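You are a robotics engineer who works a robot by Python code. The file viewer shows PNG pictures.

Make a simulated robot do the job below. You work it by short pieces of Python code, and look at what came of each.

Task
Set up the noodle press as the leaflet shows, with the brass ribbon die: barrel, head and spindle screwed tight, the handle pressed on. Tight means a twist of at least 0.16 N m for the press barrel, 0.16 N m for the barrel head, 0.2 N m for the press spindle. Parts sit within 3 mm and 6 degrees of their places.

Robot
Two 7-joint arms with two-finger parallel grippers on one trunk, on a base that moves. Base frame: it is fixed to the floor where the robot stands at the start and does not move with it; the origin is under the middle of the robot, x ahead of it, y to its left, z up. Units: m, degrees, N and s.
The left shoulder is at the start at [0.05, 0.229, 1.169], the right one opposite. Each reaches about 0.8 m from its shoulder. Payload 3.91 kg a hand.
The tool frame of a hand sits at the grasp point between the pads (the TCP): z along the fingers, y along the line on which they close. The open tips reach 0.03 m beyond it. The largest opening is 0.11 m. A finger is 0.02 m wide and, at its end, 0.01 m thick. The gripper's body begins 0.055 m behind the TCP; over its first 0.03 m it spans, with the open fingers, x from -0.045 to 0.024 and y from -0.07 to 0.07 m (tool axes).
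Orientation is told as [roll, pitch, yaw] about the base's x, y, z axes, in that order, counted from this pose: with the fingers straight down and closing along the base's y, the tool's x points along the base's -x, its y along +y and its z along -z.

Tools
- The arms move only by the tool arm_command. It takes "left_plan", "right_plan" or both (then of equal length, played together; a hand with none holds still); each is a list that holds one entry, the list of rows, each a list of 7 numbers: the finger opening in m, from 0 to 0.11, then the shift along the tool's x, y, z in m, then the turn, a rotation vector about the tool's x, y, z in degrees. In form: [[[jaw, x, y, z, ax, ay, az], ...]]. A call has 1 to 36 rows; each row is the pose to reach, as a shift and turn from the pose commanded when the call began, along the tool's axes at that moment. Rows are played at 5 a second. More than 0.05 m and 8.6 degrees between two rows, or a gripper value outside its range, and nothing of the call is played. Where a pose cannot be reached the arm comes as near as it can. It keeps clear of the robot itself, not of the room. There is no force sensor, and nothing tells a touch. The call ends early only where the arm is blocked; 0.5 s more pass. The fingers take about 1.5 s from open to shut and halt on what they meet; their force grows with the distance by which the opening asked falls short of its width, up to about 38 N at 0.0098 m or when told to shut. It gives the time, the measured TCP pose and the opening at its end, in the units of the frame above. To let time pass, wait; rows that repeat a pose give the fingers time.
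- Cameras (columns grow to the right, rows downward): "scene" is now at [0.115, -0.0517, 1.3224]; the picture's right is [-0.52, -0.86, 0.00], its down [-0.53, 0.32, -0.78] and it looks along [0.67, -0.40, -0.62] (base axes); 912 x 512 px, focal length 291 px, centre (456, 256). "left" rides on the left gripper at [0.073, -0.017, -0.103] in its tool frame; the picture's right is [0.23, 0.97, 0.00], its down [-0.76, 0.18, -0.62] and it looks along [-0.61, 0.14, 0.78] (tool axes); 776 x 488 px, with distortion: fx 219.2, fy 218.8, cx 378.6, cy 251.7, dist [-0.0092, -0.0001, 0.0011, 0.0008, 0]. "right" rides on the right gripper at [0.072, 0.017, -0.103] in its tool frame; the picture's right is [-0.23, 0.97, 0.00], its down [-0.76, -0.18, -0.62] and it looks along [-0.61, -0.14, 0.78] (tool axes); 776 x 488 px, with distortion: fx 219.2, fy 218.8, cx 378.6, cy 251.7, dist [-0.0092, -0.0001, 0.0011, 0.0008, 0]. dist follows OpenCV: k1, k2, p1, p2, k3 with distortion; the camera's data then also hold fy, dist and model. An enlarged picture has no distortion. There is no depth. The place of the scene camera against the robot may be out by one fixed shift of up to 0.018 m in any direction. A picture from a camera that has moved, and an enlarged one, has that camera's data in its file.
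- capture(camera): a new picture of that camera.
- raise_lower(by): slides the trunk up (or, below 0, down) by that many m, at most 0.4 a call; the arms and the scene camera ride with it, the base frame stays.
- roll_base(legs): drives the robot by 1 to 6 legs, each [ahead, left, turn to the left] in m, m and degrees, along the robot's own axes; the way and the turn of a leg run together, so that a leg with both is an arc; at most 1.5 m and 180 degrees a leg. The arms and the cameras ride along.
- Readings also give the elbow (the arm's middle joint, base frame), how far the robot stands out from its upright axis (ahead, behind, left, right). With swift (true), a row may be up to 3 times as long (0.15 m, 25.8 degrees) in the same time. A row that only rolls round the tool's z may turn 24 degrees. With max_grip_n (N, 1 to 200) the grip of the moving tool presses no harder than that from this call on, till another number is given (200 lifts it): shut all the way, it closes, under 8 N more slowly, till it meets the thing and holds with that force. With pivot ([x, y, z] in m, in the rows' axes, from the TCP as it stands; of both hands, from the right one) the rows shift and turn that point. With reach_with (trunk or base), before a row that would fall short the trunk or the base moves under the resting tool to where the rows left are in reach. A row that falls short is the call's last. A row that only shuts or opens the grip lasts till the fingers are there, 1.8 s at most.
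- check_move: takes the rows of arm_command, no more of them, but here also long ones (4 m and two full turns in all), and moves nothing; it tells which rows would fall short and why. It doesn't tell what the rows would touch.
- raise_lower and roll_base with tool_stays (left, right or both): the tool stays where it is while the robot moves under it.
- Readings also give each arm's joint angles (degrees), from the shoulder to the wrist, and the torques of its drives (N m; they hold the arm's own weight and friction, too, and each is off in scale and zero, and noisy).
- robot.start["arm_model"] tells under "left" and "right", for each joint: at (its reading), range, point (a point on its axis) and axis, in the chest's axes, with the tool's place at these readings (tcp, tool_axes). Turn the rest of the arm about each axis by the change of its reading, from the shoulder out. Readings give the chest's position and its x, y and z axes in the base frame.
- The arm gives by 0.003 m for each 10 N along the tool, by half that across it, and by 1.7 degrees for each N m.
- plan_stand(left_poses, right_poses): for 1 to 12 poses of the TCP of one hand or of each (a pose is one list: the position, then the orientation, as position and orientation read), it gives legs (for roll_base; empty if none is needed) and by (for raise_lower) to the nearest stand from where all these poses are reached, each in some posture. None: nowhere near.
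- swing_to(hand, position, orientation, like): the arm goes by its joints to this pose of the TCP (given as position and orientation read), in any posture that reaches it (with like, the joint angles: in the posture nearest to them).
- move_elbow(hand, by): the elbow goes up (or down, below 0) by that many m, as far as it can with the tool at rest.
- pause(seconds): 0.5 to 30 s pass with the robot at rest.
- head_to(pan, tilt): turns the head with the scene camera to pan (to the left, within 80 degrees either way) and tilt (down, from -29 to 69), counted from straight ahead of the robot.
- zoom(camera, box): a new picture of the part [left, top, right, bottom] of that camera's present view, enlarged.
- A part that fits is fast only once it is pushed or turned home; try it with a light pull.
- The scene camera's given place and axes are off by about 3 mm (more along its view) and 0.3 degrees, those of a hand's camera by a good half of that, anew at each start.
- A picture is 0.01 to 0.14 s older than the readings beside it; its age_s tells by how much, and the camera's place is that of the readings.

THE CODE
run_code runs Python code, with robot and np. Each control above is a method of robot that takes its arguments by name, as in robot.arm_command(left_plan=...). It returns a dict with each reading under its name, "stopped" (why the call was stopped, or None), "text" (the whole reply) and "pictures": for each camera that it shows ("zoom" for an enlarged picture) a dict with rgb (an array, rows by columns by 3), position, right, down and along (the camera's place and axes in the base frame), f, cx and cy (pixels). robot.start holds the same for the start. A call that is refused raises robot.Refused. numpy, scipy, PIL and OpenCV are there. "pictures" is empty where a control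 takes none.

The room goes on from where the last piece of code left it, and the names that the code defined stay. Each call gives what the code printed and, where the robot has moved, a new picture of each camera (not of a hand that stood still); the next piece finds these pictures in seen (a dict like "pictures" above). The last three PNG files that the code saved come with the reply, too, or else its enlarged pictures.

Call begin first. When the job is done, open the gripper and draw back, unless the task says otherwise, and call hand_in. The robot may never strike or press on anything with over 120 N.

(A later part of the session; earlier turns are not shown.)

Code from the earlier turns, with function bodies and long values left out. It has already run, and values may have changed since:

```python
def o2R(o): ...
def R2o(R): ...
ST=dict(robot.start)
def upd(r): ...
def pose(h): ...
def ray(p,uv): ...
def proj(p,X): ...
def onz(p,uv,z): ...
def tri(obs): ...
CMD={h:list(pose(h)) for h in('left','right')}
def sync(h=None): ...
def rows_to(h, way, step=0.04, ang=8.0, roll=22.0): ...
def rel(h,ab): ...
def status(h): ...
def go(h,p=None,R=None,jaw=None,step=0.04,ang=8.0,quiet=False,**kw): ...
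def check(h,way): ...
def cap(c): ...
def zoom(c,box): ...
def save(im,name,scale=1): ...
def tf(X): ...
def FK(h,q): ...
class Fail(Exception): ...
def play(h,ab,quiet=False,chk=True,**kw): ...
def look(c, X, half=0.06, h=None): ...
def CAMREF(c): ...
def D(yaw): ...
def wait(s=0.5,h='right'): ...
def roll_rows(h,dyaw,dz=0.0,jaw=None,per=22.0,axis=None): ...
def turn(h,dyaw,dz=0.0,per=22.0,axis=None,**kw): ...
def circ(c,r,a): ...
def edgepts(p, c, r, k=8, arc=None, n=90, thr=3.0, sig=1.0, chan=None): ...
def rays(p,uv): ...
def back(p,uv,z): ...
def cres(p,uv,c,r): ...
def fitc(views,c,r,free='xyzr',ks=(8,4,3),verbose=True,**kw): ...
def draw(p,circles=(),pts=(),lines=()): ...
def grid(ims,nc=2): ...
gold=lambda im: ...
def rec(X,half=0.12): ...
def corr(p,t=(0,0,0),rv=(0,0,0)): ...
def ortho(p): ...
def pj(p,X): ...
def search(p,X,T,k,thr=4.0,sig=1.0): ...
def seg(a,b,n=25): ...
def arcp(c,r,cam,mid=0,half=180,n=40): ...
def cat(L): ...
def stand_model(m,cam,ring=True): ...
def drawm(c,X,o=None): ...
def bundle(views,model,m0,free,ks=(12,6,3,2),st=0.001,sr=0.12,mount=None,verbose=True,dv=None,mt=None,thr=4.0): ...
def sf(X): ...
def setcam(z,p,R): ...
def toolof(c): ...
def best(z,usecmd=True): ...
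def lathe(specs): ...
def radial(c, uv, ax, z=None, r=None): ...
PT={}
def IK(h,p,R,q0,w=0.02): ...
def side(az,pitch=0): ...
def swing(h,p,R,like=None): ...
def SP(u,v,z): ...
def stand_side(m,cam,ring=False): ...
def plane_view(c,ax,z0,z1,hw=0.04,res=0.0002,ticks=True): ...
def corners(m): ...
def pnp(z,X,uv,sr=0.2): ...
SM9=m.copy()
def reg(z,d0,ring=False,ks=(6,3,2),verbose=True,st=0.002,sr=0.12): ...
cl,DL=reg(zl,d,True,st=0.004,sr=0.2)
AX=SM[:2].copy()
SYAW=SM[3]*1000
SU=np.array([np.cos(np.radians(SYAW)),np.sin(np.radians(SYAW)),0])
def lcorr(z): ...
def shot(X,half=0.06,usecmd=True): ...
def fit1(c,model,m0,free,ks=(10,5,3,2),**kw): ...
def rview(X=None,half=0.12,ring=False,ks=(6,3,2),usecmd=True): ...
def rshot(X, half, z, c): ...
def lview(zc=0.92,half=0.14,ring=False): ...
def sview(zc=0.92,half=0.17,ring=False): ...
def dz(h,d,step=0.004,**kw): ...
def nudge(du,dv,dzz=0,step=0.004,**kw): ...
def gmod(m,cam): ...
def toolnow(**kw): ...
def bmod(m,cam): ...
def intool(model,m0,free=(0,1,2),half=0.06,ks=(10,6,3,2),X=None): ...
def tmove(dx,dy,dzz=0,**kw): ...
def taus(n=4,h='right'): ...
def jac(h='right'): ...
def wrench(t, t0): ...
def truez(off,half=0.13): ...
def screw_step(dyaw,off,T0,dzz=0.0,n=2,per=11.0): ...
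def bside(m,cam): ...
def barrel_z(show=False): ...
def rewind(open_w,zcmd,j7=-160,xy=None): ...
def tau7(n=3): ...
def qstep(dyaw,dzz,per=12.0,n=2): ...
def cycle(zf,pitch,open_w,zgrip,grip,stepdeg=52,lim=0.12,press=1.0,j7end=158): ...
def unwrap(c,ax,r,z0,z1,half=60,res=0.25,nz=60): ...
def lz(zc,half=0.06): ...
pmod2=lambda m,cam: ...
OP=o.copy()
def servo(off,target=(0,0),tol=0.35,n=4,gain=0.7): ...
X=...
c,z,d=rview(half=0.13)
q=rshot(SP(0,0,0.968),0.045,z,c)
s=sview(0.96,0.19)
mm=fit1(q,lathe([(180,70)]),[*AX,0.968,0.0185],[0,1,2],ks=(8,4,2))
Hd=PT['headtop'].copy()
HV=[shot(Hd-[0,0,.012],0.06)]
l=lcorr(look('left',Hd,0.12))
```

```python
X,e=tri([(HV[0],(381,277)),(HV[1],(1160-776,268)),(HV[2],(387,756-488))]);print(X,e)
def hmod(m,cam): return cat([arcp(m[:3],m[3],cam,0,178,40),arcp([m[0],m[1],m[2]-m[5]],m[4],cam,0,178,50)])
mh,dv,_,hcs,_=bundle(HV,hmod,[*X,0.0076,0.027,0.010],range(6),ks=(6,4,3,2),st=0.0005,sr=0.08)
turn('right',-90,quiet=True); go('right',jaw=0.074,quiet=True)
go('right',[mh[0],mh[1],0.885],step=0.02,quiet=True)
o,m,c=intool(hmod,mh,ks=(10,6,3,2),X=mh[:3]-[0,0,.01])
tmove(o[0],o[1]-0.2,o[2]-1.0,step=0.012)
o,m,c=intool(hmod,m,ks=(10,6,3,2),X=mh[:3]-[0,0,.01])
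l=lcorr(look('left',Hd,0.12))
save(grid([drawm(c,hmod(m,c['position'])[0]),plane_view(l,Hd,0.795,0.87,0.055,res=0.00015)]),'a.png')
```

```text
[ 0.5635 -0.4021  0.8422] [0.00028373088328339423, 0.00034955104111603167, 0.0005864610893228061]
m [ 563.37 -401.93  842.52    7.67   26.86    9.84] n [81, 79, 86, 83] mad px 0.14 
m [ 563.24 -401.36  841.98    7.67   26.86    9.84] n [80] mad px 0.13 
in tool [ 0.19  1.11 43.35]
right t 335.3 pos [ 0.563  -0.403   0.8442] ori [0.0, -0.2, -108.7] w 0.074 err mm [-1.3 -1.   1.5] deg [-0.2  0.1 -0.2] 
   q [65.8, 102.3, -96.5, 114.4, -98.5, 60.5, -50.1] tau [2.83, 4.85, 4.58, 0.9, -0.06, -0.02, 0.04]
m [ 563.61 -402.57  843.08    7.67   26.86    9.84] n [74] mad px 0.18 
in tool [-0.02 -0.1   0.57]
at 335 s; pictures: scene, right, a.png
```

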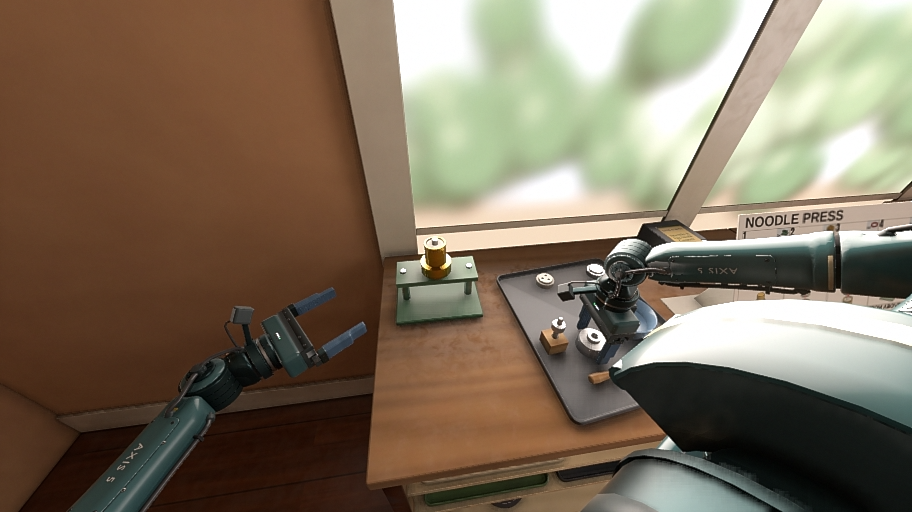

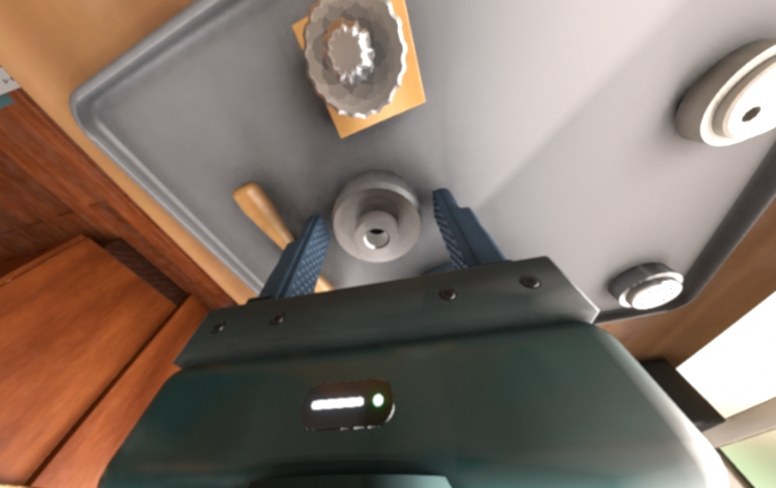

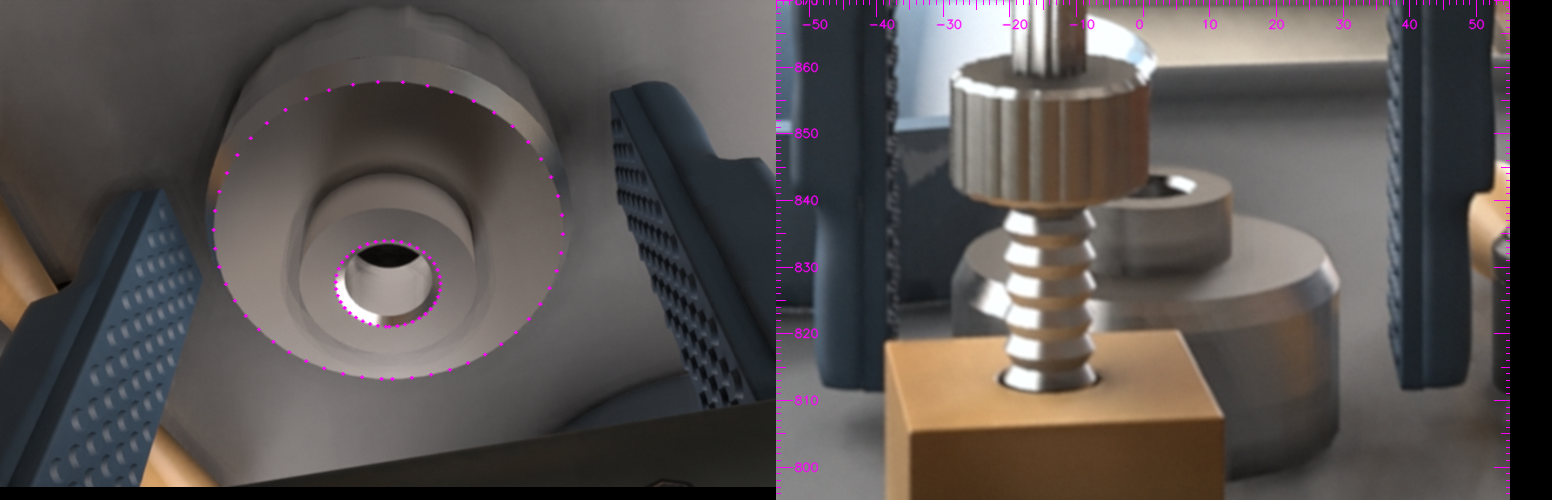

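```python
dz('right',-0.002,quiet=True)
go('right',jaw=0.0,max_grip_n=25); wait(0.5)
o,m,c=intool(hmod,m,X=mh[:3]-[0,0,.01])
dz('right',0.015,step=0.008,quiet=True)
go('right',[mh[0],mh[1],0.99],step=0.03,quiet=True)
go('right',[0.68,-0.30,1.06],D(-65),step=0.03,quiet=True)
go('right',[*AX,1.06],D(SYAW),step=0.03,quiet=True)
go('right',[*AX,1.022],step=0.01)
X,tp,tR=truez(o); print(X)
o,m,c=intool(hmod,[*(tp+tR@o/1000),*m[3:]],ks=(8,4,2),X=tp-[0,0,.01]); OH=o.copy()
l=lview(0.96,0.16); s=sview(0.96,0.19)
save(grid([plane_view(l,AX,0.95,1.04,0.045,res=0.00017),plane_view(s,AX,0.95,1.04,0.045,res=0.00017),drawm(c,hmod(m,c['position'])[0])]),'a.png')
```

```text
right t 337.0 pos [ 0.563  -0.4021  0.8416] ori [0.0, -0.2, -108.7] w 0.0566 err mm [-1.3 -0.1  0.9] deg [-0.2  0.1 -0.2] 
   q [65.6, 102.1, -96.7, 114.3, -98.7, 60.2, -49.9] tau [2.72, 4.63, 4.72, 0.73, 0.11, 0.07, 0.07]
right t 337.5 pos [ 0.563  -0.4021  0.8416] ori [0.0, -0.2, -108.7] w 0.0566 err mm [-1.3 -0.1  0.9] deg [-0.2  0.1 -0.2] 
   q [65.6, 102.2, -96.7, 114.3, -98.7, 60.2, -49.9] tau [3.2, 4.78, 4.45, 0.96, 0.08, -0.02, -0.01]
m [ 563.68 -402.33  842.38    7.67   26.86    9.84] n [73] mad px 0.19 
in tool [-0.61  0.2  -0.98]
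right t 344.6 pos [ 0.8308 -0.1702  1.023 ] ori [0.0, 0.2, -18.5] w 0.0566 err mm [ 0.1 -0.8  1. ] deg [ 0.1  0.2 -0. ] 
   q [85.2, 42.6, -73.1, 73.2, -97.3, 102.1, -124.8] tau [16.12, 0.49, 5.95, 1.3, 0.02, 0.1, 0.08]
[   0.5   -1.4 1023.8]
m [ 831.59 -170.   1023.84    7.67   26.86    9.84] n [80] mad px 0.34 
in tool [-0.56  0.27 -1.04]
reg shift [ 0.58 -1.04  0.14] [0.07 0.16 0.05] inl 65 / 117
reg shift [-0.1   0.65 -0.03] [-0.04 -0.   -0.01] inl 92 / 103
at 345 s; pictures: scene, right, a.png
```

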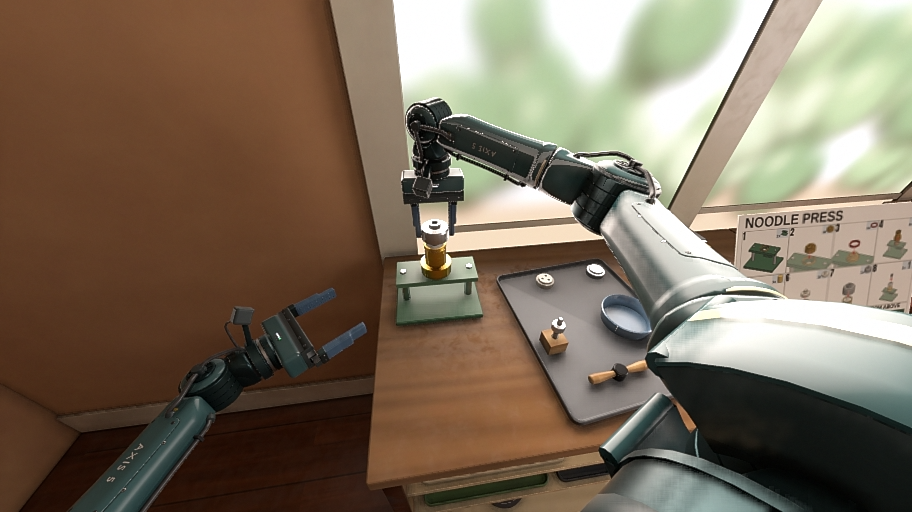

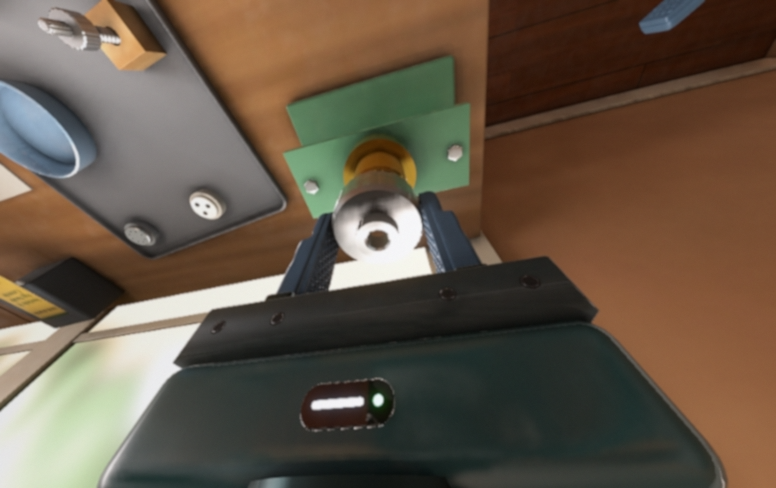

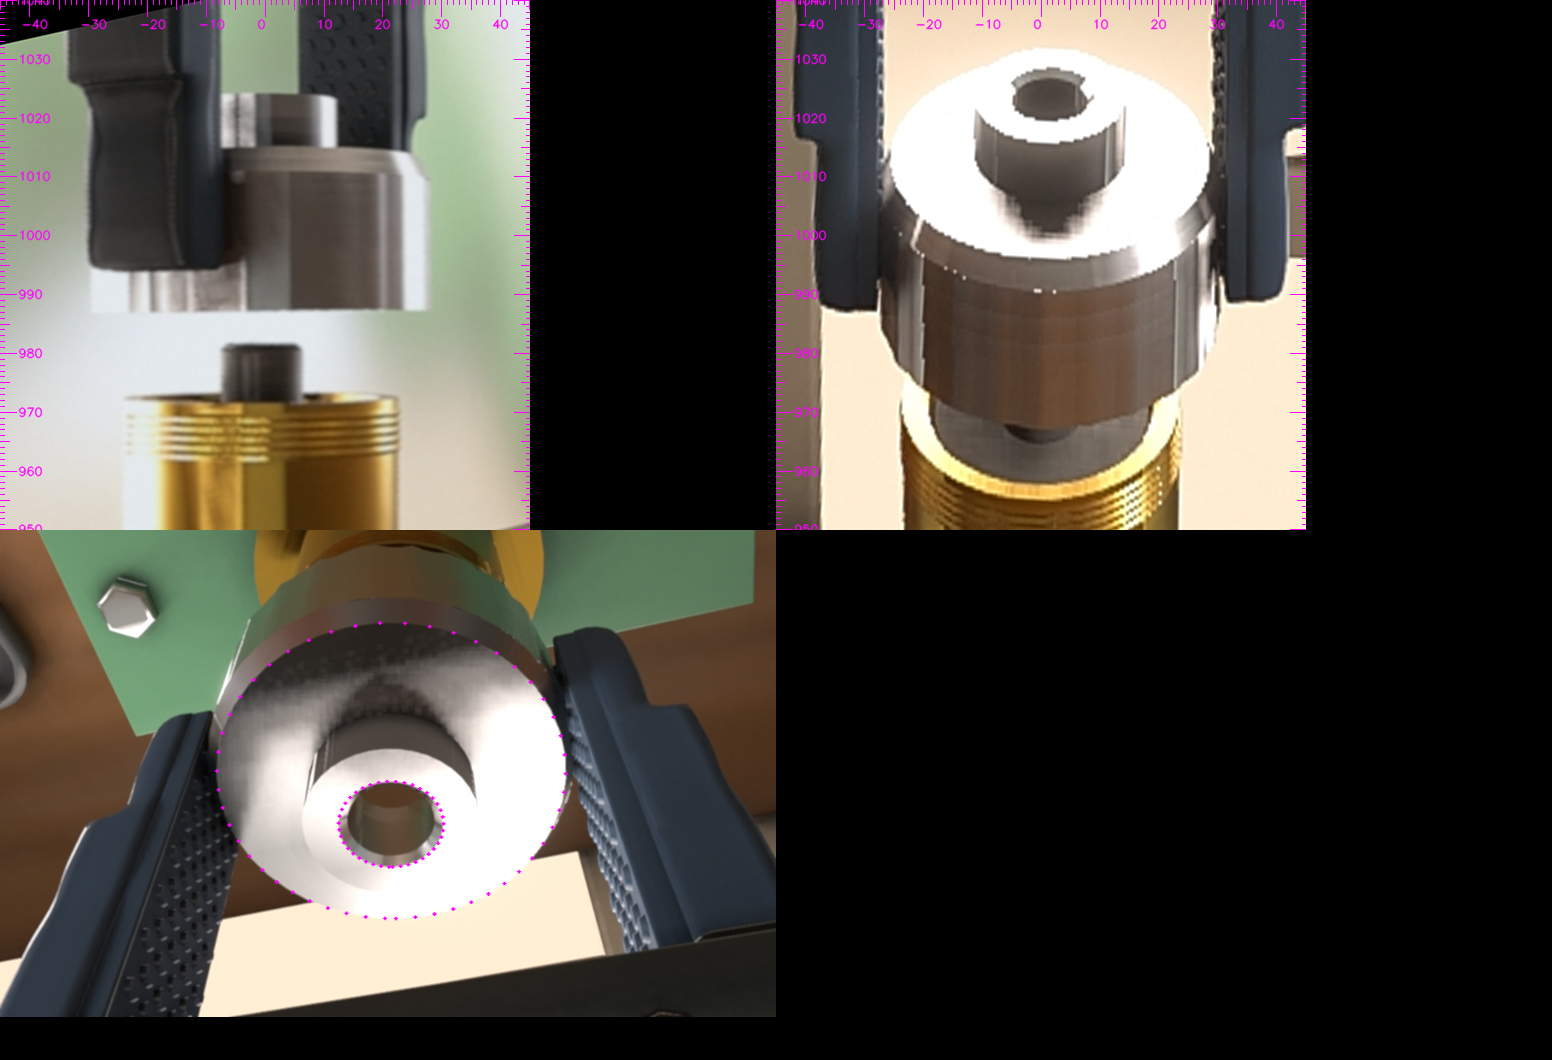

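```python
OHB=OH+[0,0,36.4]
nudge(-0.6,1.0,-12,quiet=True); X=servo(OHB,(-0.3,0.15))
T1=taus(6);print(T1)
def feel(off,T,n=8,step=1.5,fmax=6,tgt=(0,0)):
    for i in range(n):
        nudge(0,0,-step,quiet=True)
        X,tp,tR=truez(off); w=wrench(taus(3),T); lag=(tp[2]-CMD['right'][0][2])*1000
        print('cmd z %.1f'%(CMD['right'][0][2]*1000),'true-cmd %.1f'%lag,'part',X,'F',np.round(w,2))
        if w[2]<-fmax or lag>3.6: break
    return X
X=feel(OHB,T1,fmax=5)
l=lview(0.96,0.16); s=sview(0.96,0.19)
save(grid([plane_view(l,AX,0.94,1.03,0.045,res=0.00017),plane_view(s,AX,0.94,1.03,0.045,res=0.00017)]),'a.png')
```

```text
part [ -1.2   0.1 975.9] true-cmd z 1.2 tilt [0.03 0.2 ]
  part [ -1.1   1.1 975.9] true-cmd z 1.3 tilt [0.02 0.18]
  part [ -0.    0.2 975.9] true-cmd z 1.2 tilt [0.03 0.15]
[16.0167  0.6583  5.945   1.3567  0.025   0.0333  0.0533]
cmd z 1008.5 true-cmd 1.8 part [  0.2   0.1 975. ] F [-0.83  0.04 -0.28  0.   -0.18  0.01]
cmd z 1007.0 true-cmd 1.2 part [  0.5   0.1 972.8] F [-0.33 -0.17  0.02  0.05 -0.07 -0.  ]
cmd z 1005.5 true-cmd 1.7 part [ -0.3   0.3 971.8] F [ 0.01  0.09  0.02 -0.01  0.    0.02]
cmd z 1004.0 true-cmd 1.9 part [ -0.2  -0.4 970.6] F [-0.41 -0.94 -0.19 -0.01 -0.05  0.03]
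cmd z 1002.5 true-cmd 1.7 part [ -0.2  -0.2 968.8] F [-1.08 -1.52 -0.18  0.13 -0.27  0.01]
cmd z 1001.0 true-cmd 2.3 part [ -0.3   0.1 967.9] F [-0.19 -1.6  -1.53  0.04 -0.11 -0.  ]
cmd z 999.5 true-cmd 3.8 part [ -0.3   0.1 967.9] F [-1.99 -0.52 -5.21  0.11 -0.31 -0.01]
reg shift [ 0.56 -0.86  0.12] [0.07 0.16 0.04] inl 67 / 117
reg shift [-0.13  0.68 -0.1 ] [-0.05 -0.01 -0.01] inl 92 / 103
at 364 s; pictures: scene, right, left, a.png
```

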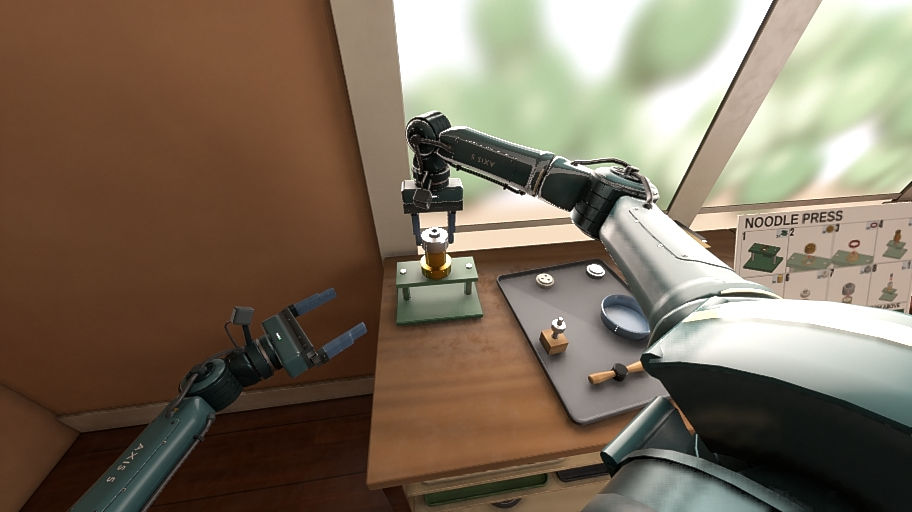

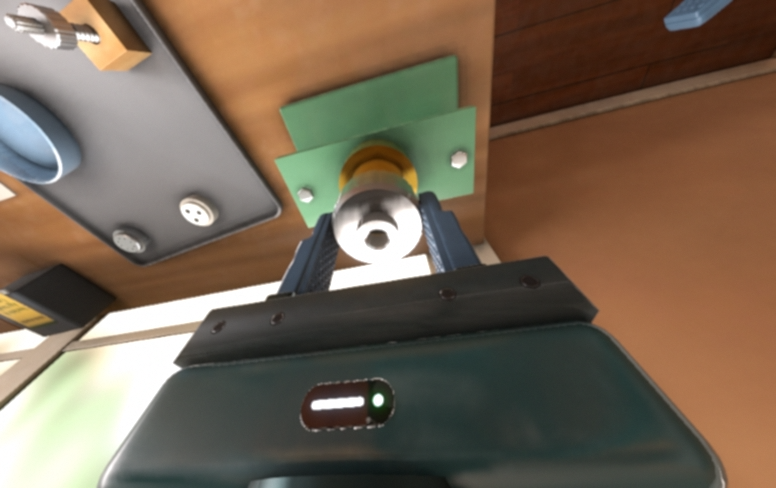

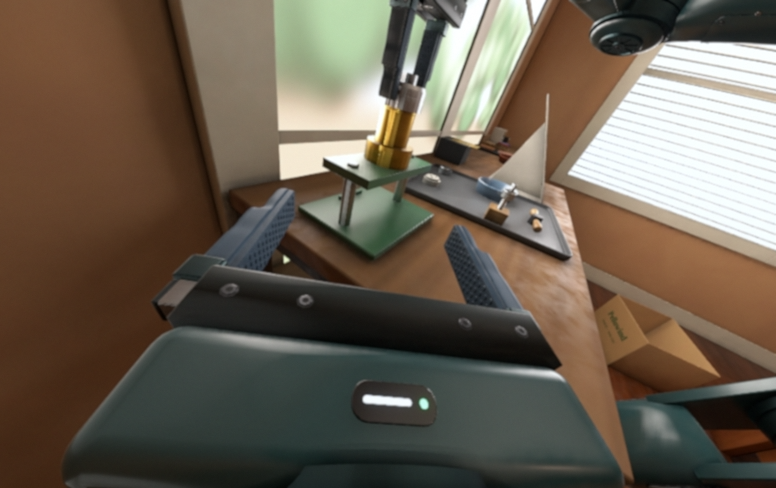

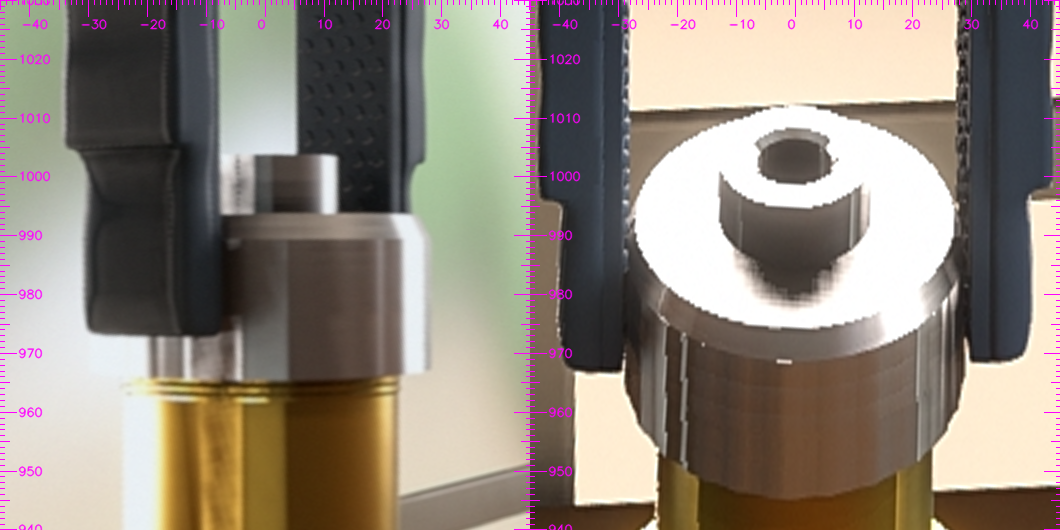

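```python
def hside(m,cam): return cat([arcp(m[:3],0.029,cam,0,52,40)])
ZH=[0.9673]
def head_z(show=False):
    l=reg(look('left',[*AX,0.94],0.14),DL,False,verbose=False)[0]
    m=fit1(l,hside,[*AX,ZH[-1]],[2],ks=(3,2,2),verbose=False); ZH.append(m[2])
    if show: save(drawm(l,hside(m,l['position'])[0]),'b.png',1.5)
    return round(m[2]*1000,2)
print(head_z())
go('right',jaw=0.0,max_grip_n=11)
for i in range(6):
    s,t7=qstep(-46,-1.5*46/360); print(s,'| z',head_z(True))
    if t7>0.2: break
```

```text
967.5
right t 364.6 pos [ 0.8292 -0.1684  1.0028] ori [0.0, 0.1, -18.5] w 0.0564 err mm [-2.2  0.8  3.3] deg [ 0.   0.1 -0. ] 
   q [83.3, 42.6, -73.6, 73.5, -98.0, 99.9, -124.7] tau [13.32, 0.63, 4.52, 1.2, 0.07, 0.1, 0.07]
j7 -79 err [-2.1  0.9  3.3] lag -0.2 tau7 0.07 0.03 tau [13.1  0.7  4.2  1.2  0.1  0.1] | z 967.38
j7 -33 err [-1.9  1.   3.3] lag -0.2 tau7 0.10 0.05 tau [13.2  1.7  4.   1.1 -0.1  0.6] | z 967.13
j7 13 err [-0.8 -0.6  3.5] lag -0.2 tau7 0.08 0.02 tau [12.1  1.8  3.6  1.1 -0.   0.4] | z 967.08
j7 59 err [-0.7 -0.8  3.4] lag -0.3 tau7 0.09 0.04 tau [12.2  1.3  3.7  1.4  0.1  0.2] | z 966.92
j7 104 err [-0.8 -0.9  3.4] lag -0.3 tau7 0.03 0.04 tau [12.   1.2  3.4  1.5  0.1  0.2] | z 966.72
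j7 151 err [-1.7 -0.3  3.6] lag -0.2 tau7 0.01 0.03 tau [13.1  1.3  4.2  1.4 -0.1  0.1] | z 966.43
at 378 s; pictures: scene, right, b.png
```

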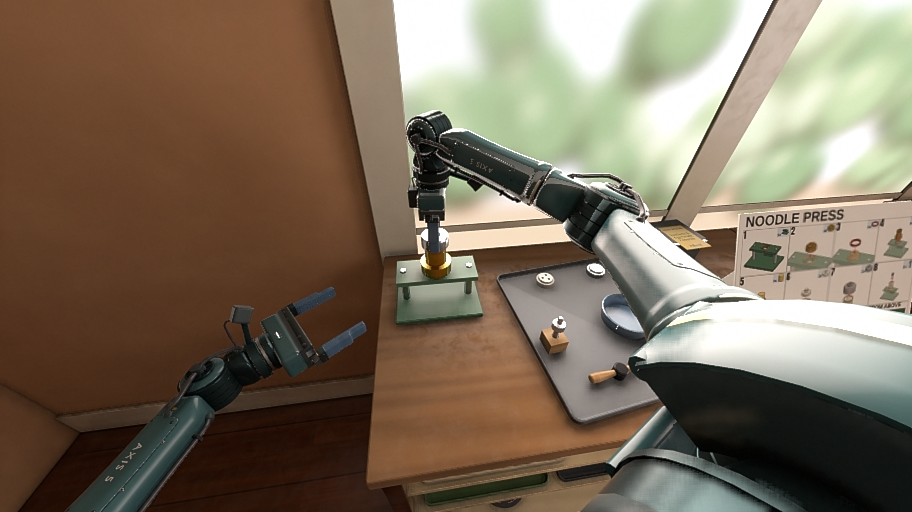

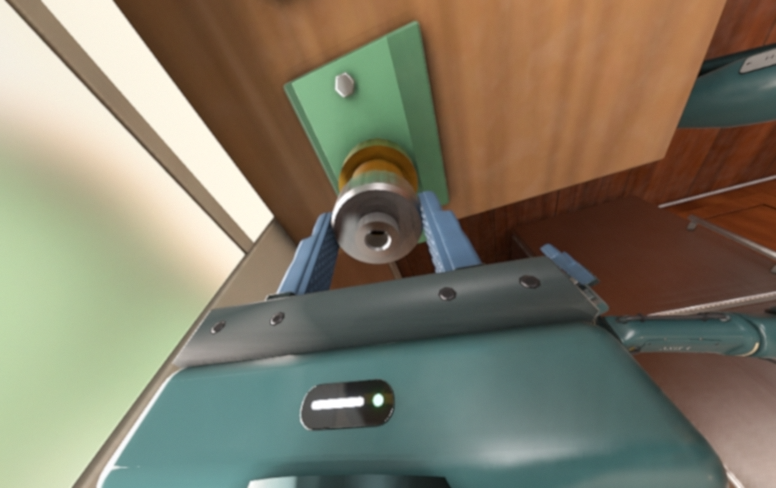

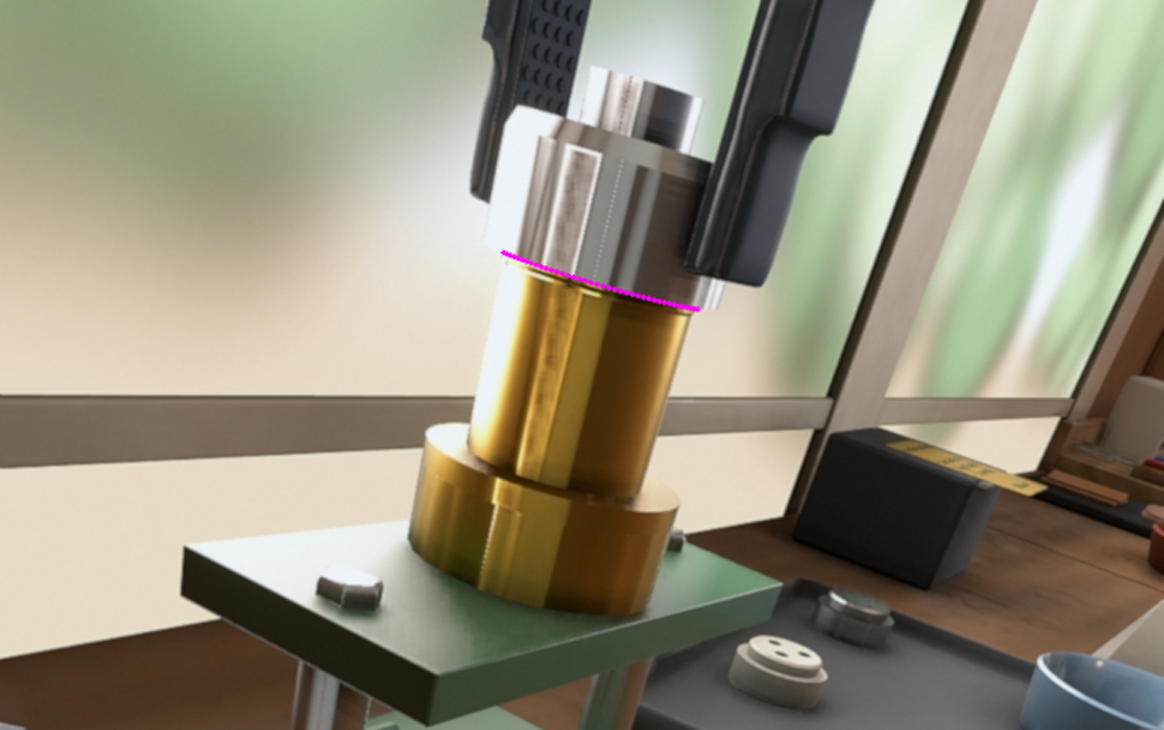

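```python
def cycle(zf,pitch,open_w,zgrip,grip,stepdeg=52,lim=0.2,press=0.7,j7end=158):
    rewind(open_w,zgrip,xy=AX+0.0004*SU[:2])
    go('right',jaw=0.0,max_grip_n=grip,quiet=True); dz('right',-press/1000,quiet=True)
    zs=[zf()]
    while ST['right_joint angles'][6]+stepdeg<j7end+8:
        s,t7=qstep(-stepdeg,-pitch*stepdeg/360); zs.append(zf()); print(s,'w',ST['right_width'],'| z',zs[-1])
        if t7>lim: return True
        if len(zs)>2 and zs[-3]-zs[-1]<0.25*pitch*2*stepdeg/360: print('not sinking'); return True
    return False
for k in range(3):
    done=cycle(head_z,1.5,0.076,ZH[-1]+0.0335,11)
    if done: break
print(done,head_z(True))
```

```text
right t 382.9 pos [ 0.8303 -0.1699  1.0001] ori [0.2, -0.1, 16.5] w 0.0761 err mm [-0.8 -0.4  0.2] deg [ 0.2 -0.   0.4] 
   q [84.7, 43.2, -75.9, 73.9, -96.5, 98.7, -159.4] tau [15.07, 1.15, 5.12, 1.31, 0.02, 0.03, 0.08]
j7 -107 err [-0.5  1.3  1.6] lag -0.1 tau7 0.05 -0.00 tau [13.1  1.   4.1  1.2  0.1  0.3] w 0.058 | z 966.1
j7 -55 err [-0.2  1.5  1.6] lag -0.1 tau7 0.08 0.03 tau [13.   1.6  4.1  1.  -0.1  0.4] w 0.058 | z 965.89
j7 -3 err [-0.   1.3  1.6] lag -0.0 tau7 0.05 0.01 tau [13.1  1.7  4.1  1.3  0.   0.5] w 0.058 | z 965.82
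j7 48 err [-0.9  0.3  2.5] lag -0.1 tau7 0.05 -0.01 tau [13.1  2.   4.1  1.2 -0.1  0.5] w 0.058 | z 965.64
j7 100 err [-1.   0.2  2.4] lag -0.0 tau7 0.09 0.02 tau [13.   2.6  3.9  1.1 -0.2  0.7] w 0.058 | z 965.46
j7 152 err [-1.   0.2  2.5] lag -0.1 tau7 0.07 0.05 tau [12.9  2.8  4.   1.6 -0.2  0.6] w 0.058 | z 965.16
right t 403.6 pos [ 0.8289 -0.1686  0.9993] ori [-0.1, 0.1, 15.9] w 0.0761 err mm [-2.2  0.9  0.6] deg [-0.1  0.1  0.1] 
   q [84.2, 42.9, -75.3, 73.8, -97.1, 99.1, -158.8] tau [14.75, 1.28, 5.21, 1.43, -0.02, 0.07, -0.01]
j7 -107 err [-1.7  0.2  2.5] lag -0.1 tau7 0.11 0.01 tau [13.   1.5  4.1  1.  -0.   0.5] w 0.0574 | z 964.86
j7 -55 err [-1.2  0.4  2.5] lag -0.1 tau7 0.04 0.01 tau [13.2  2.   4.2  0.8 -0.4  0.2] w 0.0574 | z 964.76
j7 -3 err [-1.2 -0.3  2.1] lag -0.4 tau7 0.09 0.04 tau [13.1  2.   4.2  1.8  0.3  0.9] w 0.0574 | z 964.3
j7 49 err [-1.2 -0.8  2. ] lag -0.5 tau7 0.06 0.03 tau [13.6  2.5  4.4  1.2 -0.2  0.6] w 0.0574 | z 964.32
j7 100 err [-0.8 -0.1  2.2] lag -0.3 tau7 0.09 0.03 tau [12.7  1.7  4.1  1.8  0.3  0.6] w 0.0574 | z 964.1
j7 152 err [-1.1 -0.1  2.2] lag -0.1 tau7 0.06 -0.02 tau [14.9  1.5  4.8  2.   0.   0. ] w 0.0574 | z 963.88
right t 424.6 pos [ 0.8295 -0.1695  0.9973] ori [-0.2, -0.1, 16.2] w 0.0755 err mm [-1.6 -0.  -0.1] deg [-0.2 -0.2  0.3] 
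   q [83.8, 43.2, -75.5, 74.1, -97.4, 98.5, -159.1] tau [15.17, 0.98, 5.04, 1.35, -0.06, 0.11, 0.05]
j7 -107 err [-0.1  0.1  2.2] lag -0.3 tau7 0.02 0.02 tau [13.2  2.1  4.2  0.6 -0.2  0.6] w 0.0561 | z 963.69
j7 -55 err [-0.2 -0.2  2.3] lag -0.2 tau7 0.04 -0.06 tau [13.2  1.5  4.2  1.4 -0.   0.1] w 0.0559 | z 963.36
j7 -3 err [-0.6 -0.1  2.2] lag -0.3 tau7 0.12 0.04 tau [12.9  2.1  3.9  1.  -0.1  0.6] w 0.0559 | z 963.22
j7 48 err [-1.2 -0.   2.1] lag -0.1 tau7 0.04 0.06 tau [14.1  2.7  4.6  0.9 -0.5  0.3] w 0.0567 | z 963.12
j7 100 err [-0.6  0.6  1.4] lag 0.2 tau7 0.12 0.16 tau [14.   2.7  4.3  1.6 -0.2  0.7] w 0.0581 | z 963.15
not sinking
True 963.15
at 439 s; pictures: scene, right, left, b.png
```

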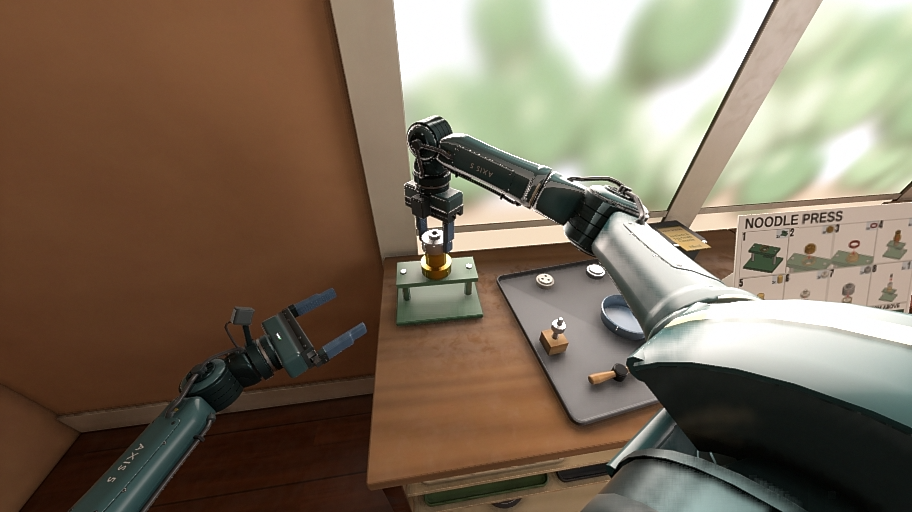

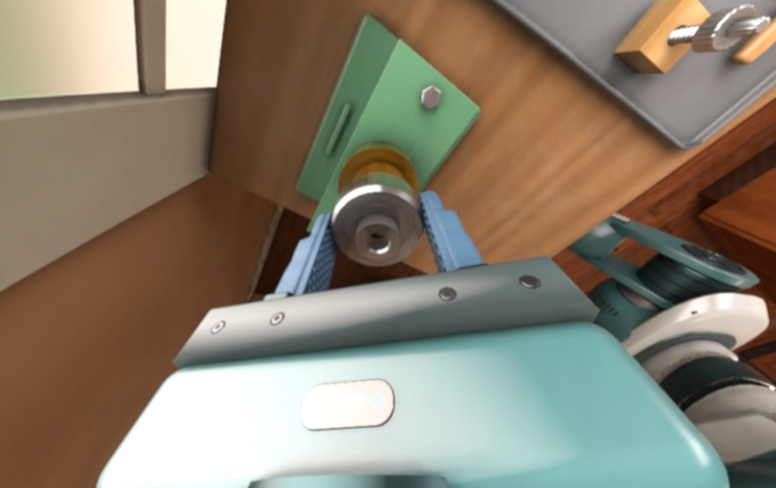

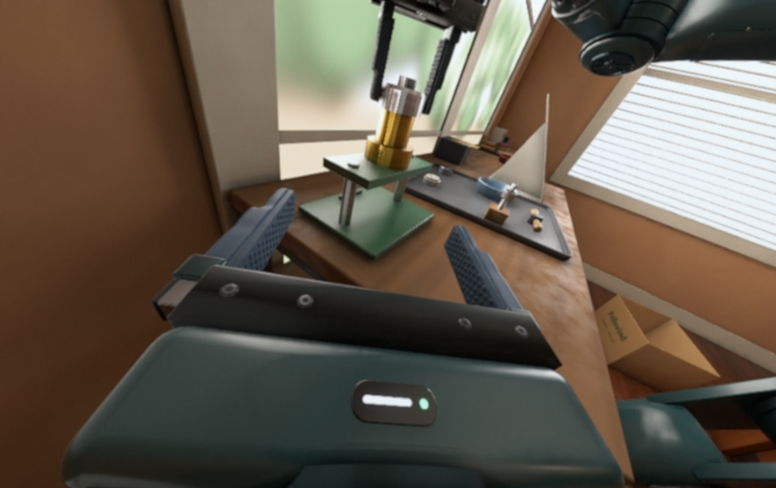

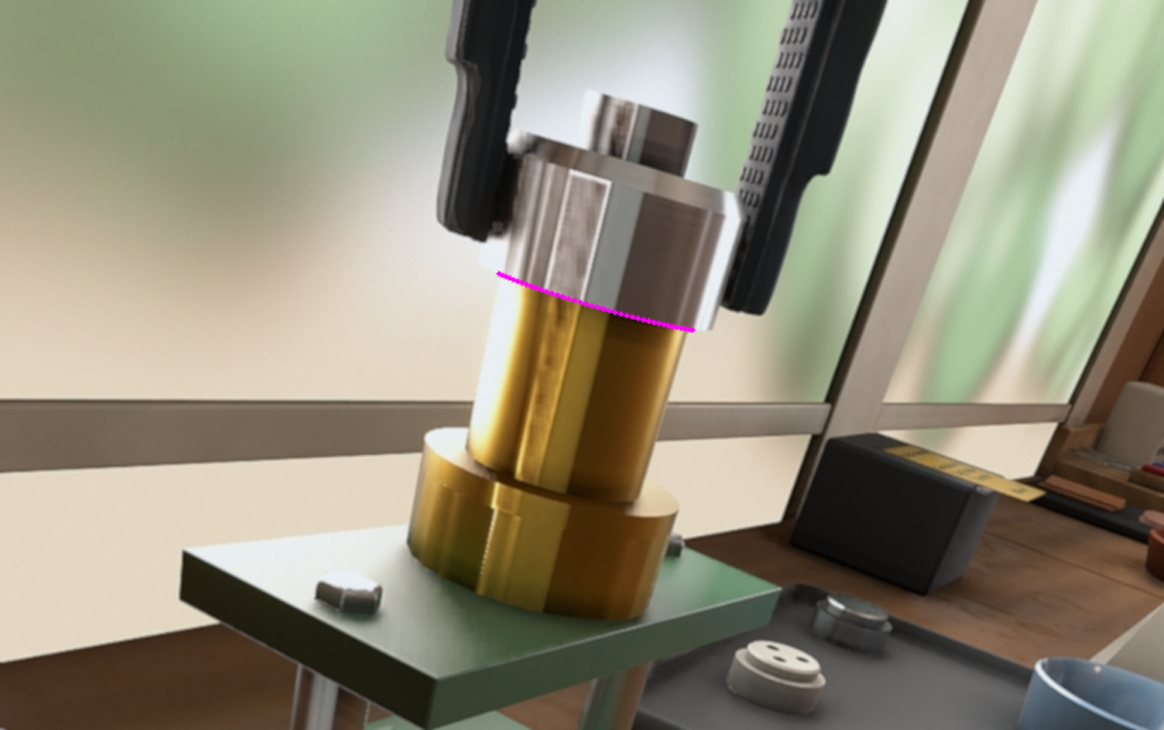

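```python
go('right',jaw=0.0,max_grip_n=16)
ims=[unwrap(lz(0.975),AX,0.029,0.960,0.99,res=0.1,nz=70)]
for i in range(14):
    s,t7=qstep(-2.5,0,n=3); print(s,ST['right_width'])
    ims.append(unwrap(lz(0.975),AX,0.029,0.960,0.99,res=0.1,nz=70))
    if t7>0.33: break
print('held twist',tau7(6),head_z())
save(grid(ims,1),'a.png')
s=sview()
```

```text
right t 439.8 pos [ 0.8305 -0.1689  0.997 ] ori [-0.1, 0.0, 116.1] w 0.0581 err mm [-0.6  0.6  1.4] deg [ 0.  -0.1  0.2] 
   q [76.8, 41.2, -63.7, 73.8, -104.8, 103.6, 99.7] tau [14.46, 2.34, 4.53, 1.71, -0.09, 0.25, 0.15]
j7 102 err [-0.5  0.3  1.4] lag 0.4 tau7 0.23 0.19 tau [14.1  2.5  4.7  1.4 -0.1  0.6] 0.058
j7 105 err [-0.7  0.5  1.3] lag 0.1 tau7 0.17 0.13 tau [14.1  1.4  4.6  2.   0.2  0.4] 0.0574
j7 108 err [-0.8  0.8  1.3] lag -0.0 tau7 0.07 0.08 tau [14.3  2.4  4.7  1.5 -0.2  0.6] 0.0572
j7 110 err [-0.7  0.5  1.3] lag -0.1 tau7 -0.02 0.05 tau [14.2  2.4  4.6  1.6 -0.2  0.5] 0.0565
j7 112 err [-0.1 -1.1  0.3] lag 0.6 tau7 0.43 0.37 tau [15.3  1.2  5.3  2.2  0.3  0.4] 0.0561
held twist 0.37166666666666665 962.97
reg shift [-0.15  0.83 -0.1 ] [-0.06 -0.02 -0.01] inl 92 / 103
at 454 s; pictures: scene, right, a.png
```

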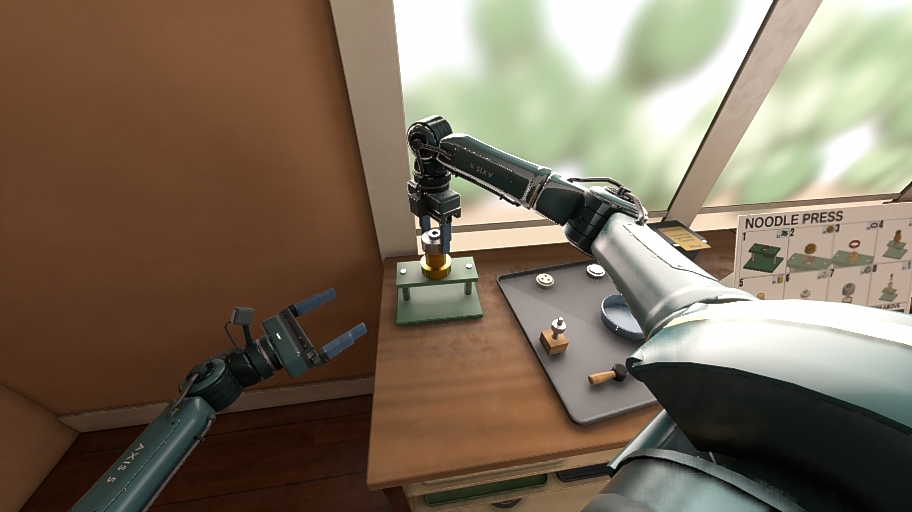

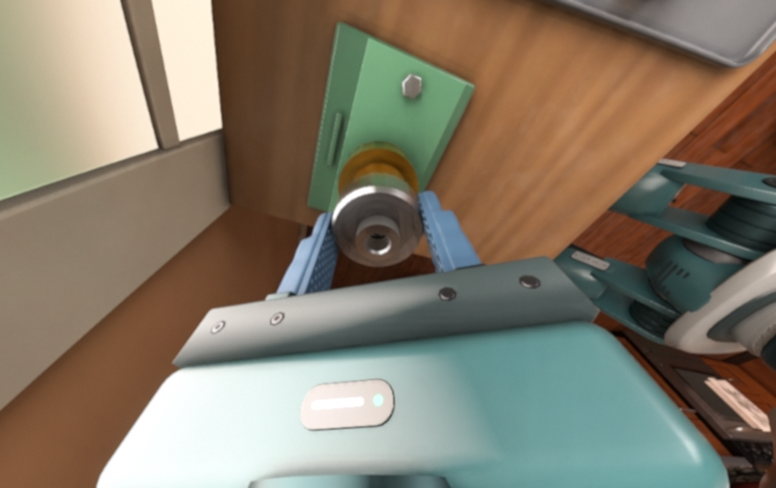

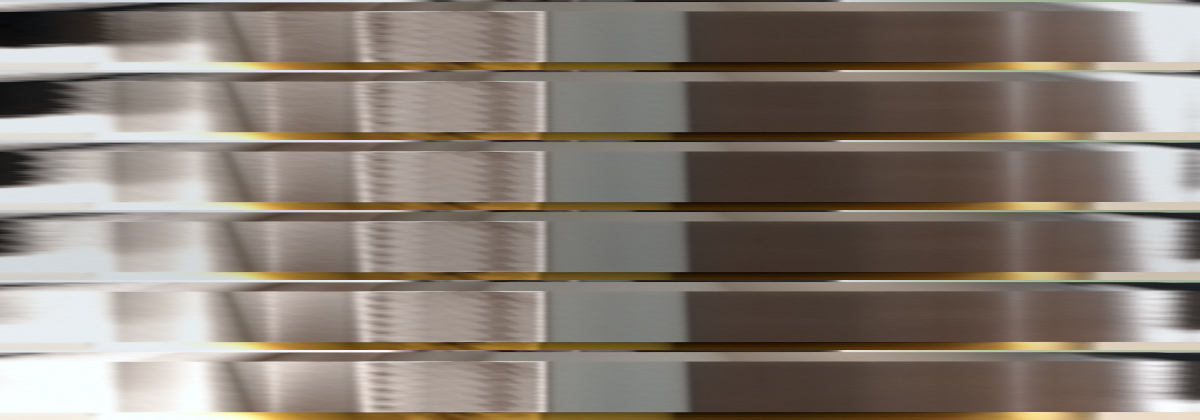

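```python
go('right',jaw=0.076); dz('right',0.045,step=0.015,quiet=True)
turn('right',((SYAW-R2o(CMD['right'][1])[2])%360),quiet=True)
c,z,d=rview(half=0.13); q=rshot(SP(0,0,0.99),0.05,z,c)
m=fit1(q,hmod,[*AX,0.9994,*mh[3:]],[0,1,2],ks=(8,4,2)); print('head hole',sf(m[:3])); HM=m.copy()
save(drawm(q,hmod(m,q['position'])[0]),'b.png')
r=upd(robot.raise_lower(by=0.07)); print(r['text'])
CMD['right'][0]=CMD['right'][0]+[0,0,0.07]; CMD['left'][0]=CMD['left'][0]+[0,0,0.07]; status('right'); status('left')
l=lview(0.98,0.2); s=sview(0.98,0.2)
save(grid([drawm(l,stand_side(SM9,l['position'])[0]),drawm(s,stand_side(SM9,s['position'])[0])],1),'a.png')
```

```text
right t 455.4 pos [ 0.8282 -0.1697  0.9963] ori [0.0, -0.1, 103.4] w 0.0762 err mm [-2.9 -0.2  0.7] deg [ 0.1  0.  -0. ] 
   q [76.3, 41.2, -62.9, 74.0, -105.2, 104.0, 112.5] tau [14.27, 1.42, 4.65, 1.74, -0.07, -0.04, 0.0]
reg shift [-0.02 -0.03  0.3 ] [-0.04  0.04  0.02] inl 69 / 103
m [ 830.4  -169.12  999.5     7.67   26.86    9.84] n [79] mad px 0.28 
head hole [[ -0.4   0.1 999.5]]
t: 461.2
left_position: [0.7747, 0.0582, 0.9785]
left_orientation: [176.0, 89.7, -76.0]
left_width: 0.1099
left_joint angles: [40.5, 16.3, -54.3, 68.7, -44.0, 40.8, -96.7]
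left_joint torques: [11.73, -0.47, 2.89, 4.13, 0.72, 0.02, 0.01]
left_elbow: [0.4555, 0.3835, 1.0176]
right_position: [0.8305, -0.1695, 1.1108]
right_orientation: [0.0, -0.1, -18.5]
right_width: 0.0762
right_joint angles: [88.7, 42.5, -75.8, 72.8, -95.1, 102.5, -124.5]
right_joint torques: [15.13, 0.18, 5.24, 0.73, 0.11, 0.12, 0.04]
right_elbow: [0.5826, -0.3272, 1.2375]
trunk travel left (down, up): [-0.458, 0.045]
robot x, y, heading: [0.2363, 0.0535, 7.1]
stands out: [0.604, 0.295, 0.375, 0.491]
chest position: [0.2411, 0.0538, 1.2394]
chest axes: [[0.9919, 0.1272, -0.0002], [-0.1272, 0.9919, 0.0001], [0.0002, 0.0, 1.0]]
head pan, tilt: [-32.9, 38.0]
right t 461.2 pos [ 0.8305 -0.1695  1.1108] ori [0.0, -0.1, -18.5] w 0.0762 err mm [-0.6 -0.   0.2] deg [-0.  -0.1 -0. ] 
   q [88.7, 42.5, -75.8, 72.8, -95.1, 102.5, -124.5] tau [15.13, 0.18, 5.24, 0.73, 0.11, 0.12, 0.04]
left t 461.2 pos [0.7747 0.0582 0.9785] ori [176.0, 89.7, -76.0] w 0.1099 err mm [-0.3 -1.8 -1.5] deg [-0.3 -0.1  0. ] 
   q [40.5, 16.3, -54.3, 68.7, -44.0, 40.8, -96.7] tau [11.73, -0.47, 2.89, 4.13, 0.72, 0.02, 0.01]
reg shift [ 0.5  -0.59  0.04] [0.1  0.08 0.09] inl 84 / 117
reg shift [-0.1   0.26 -0.03] [-0.03 -0.02  0.01] inl 90 / 103
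at 461 s; pictures: scene, right, left, b.png, a.png
```

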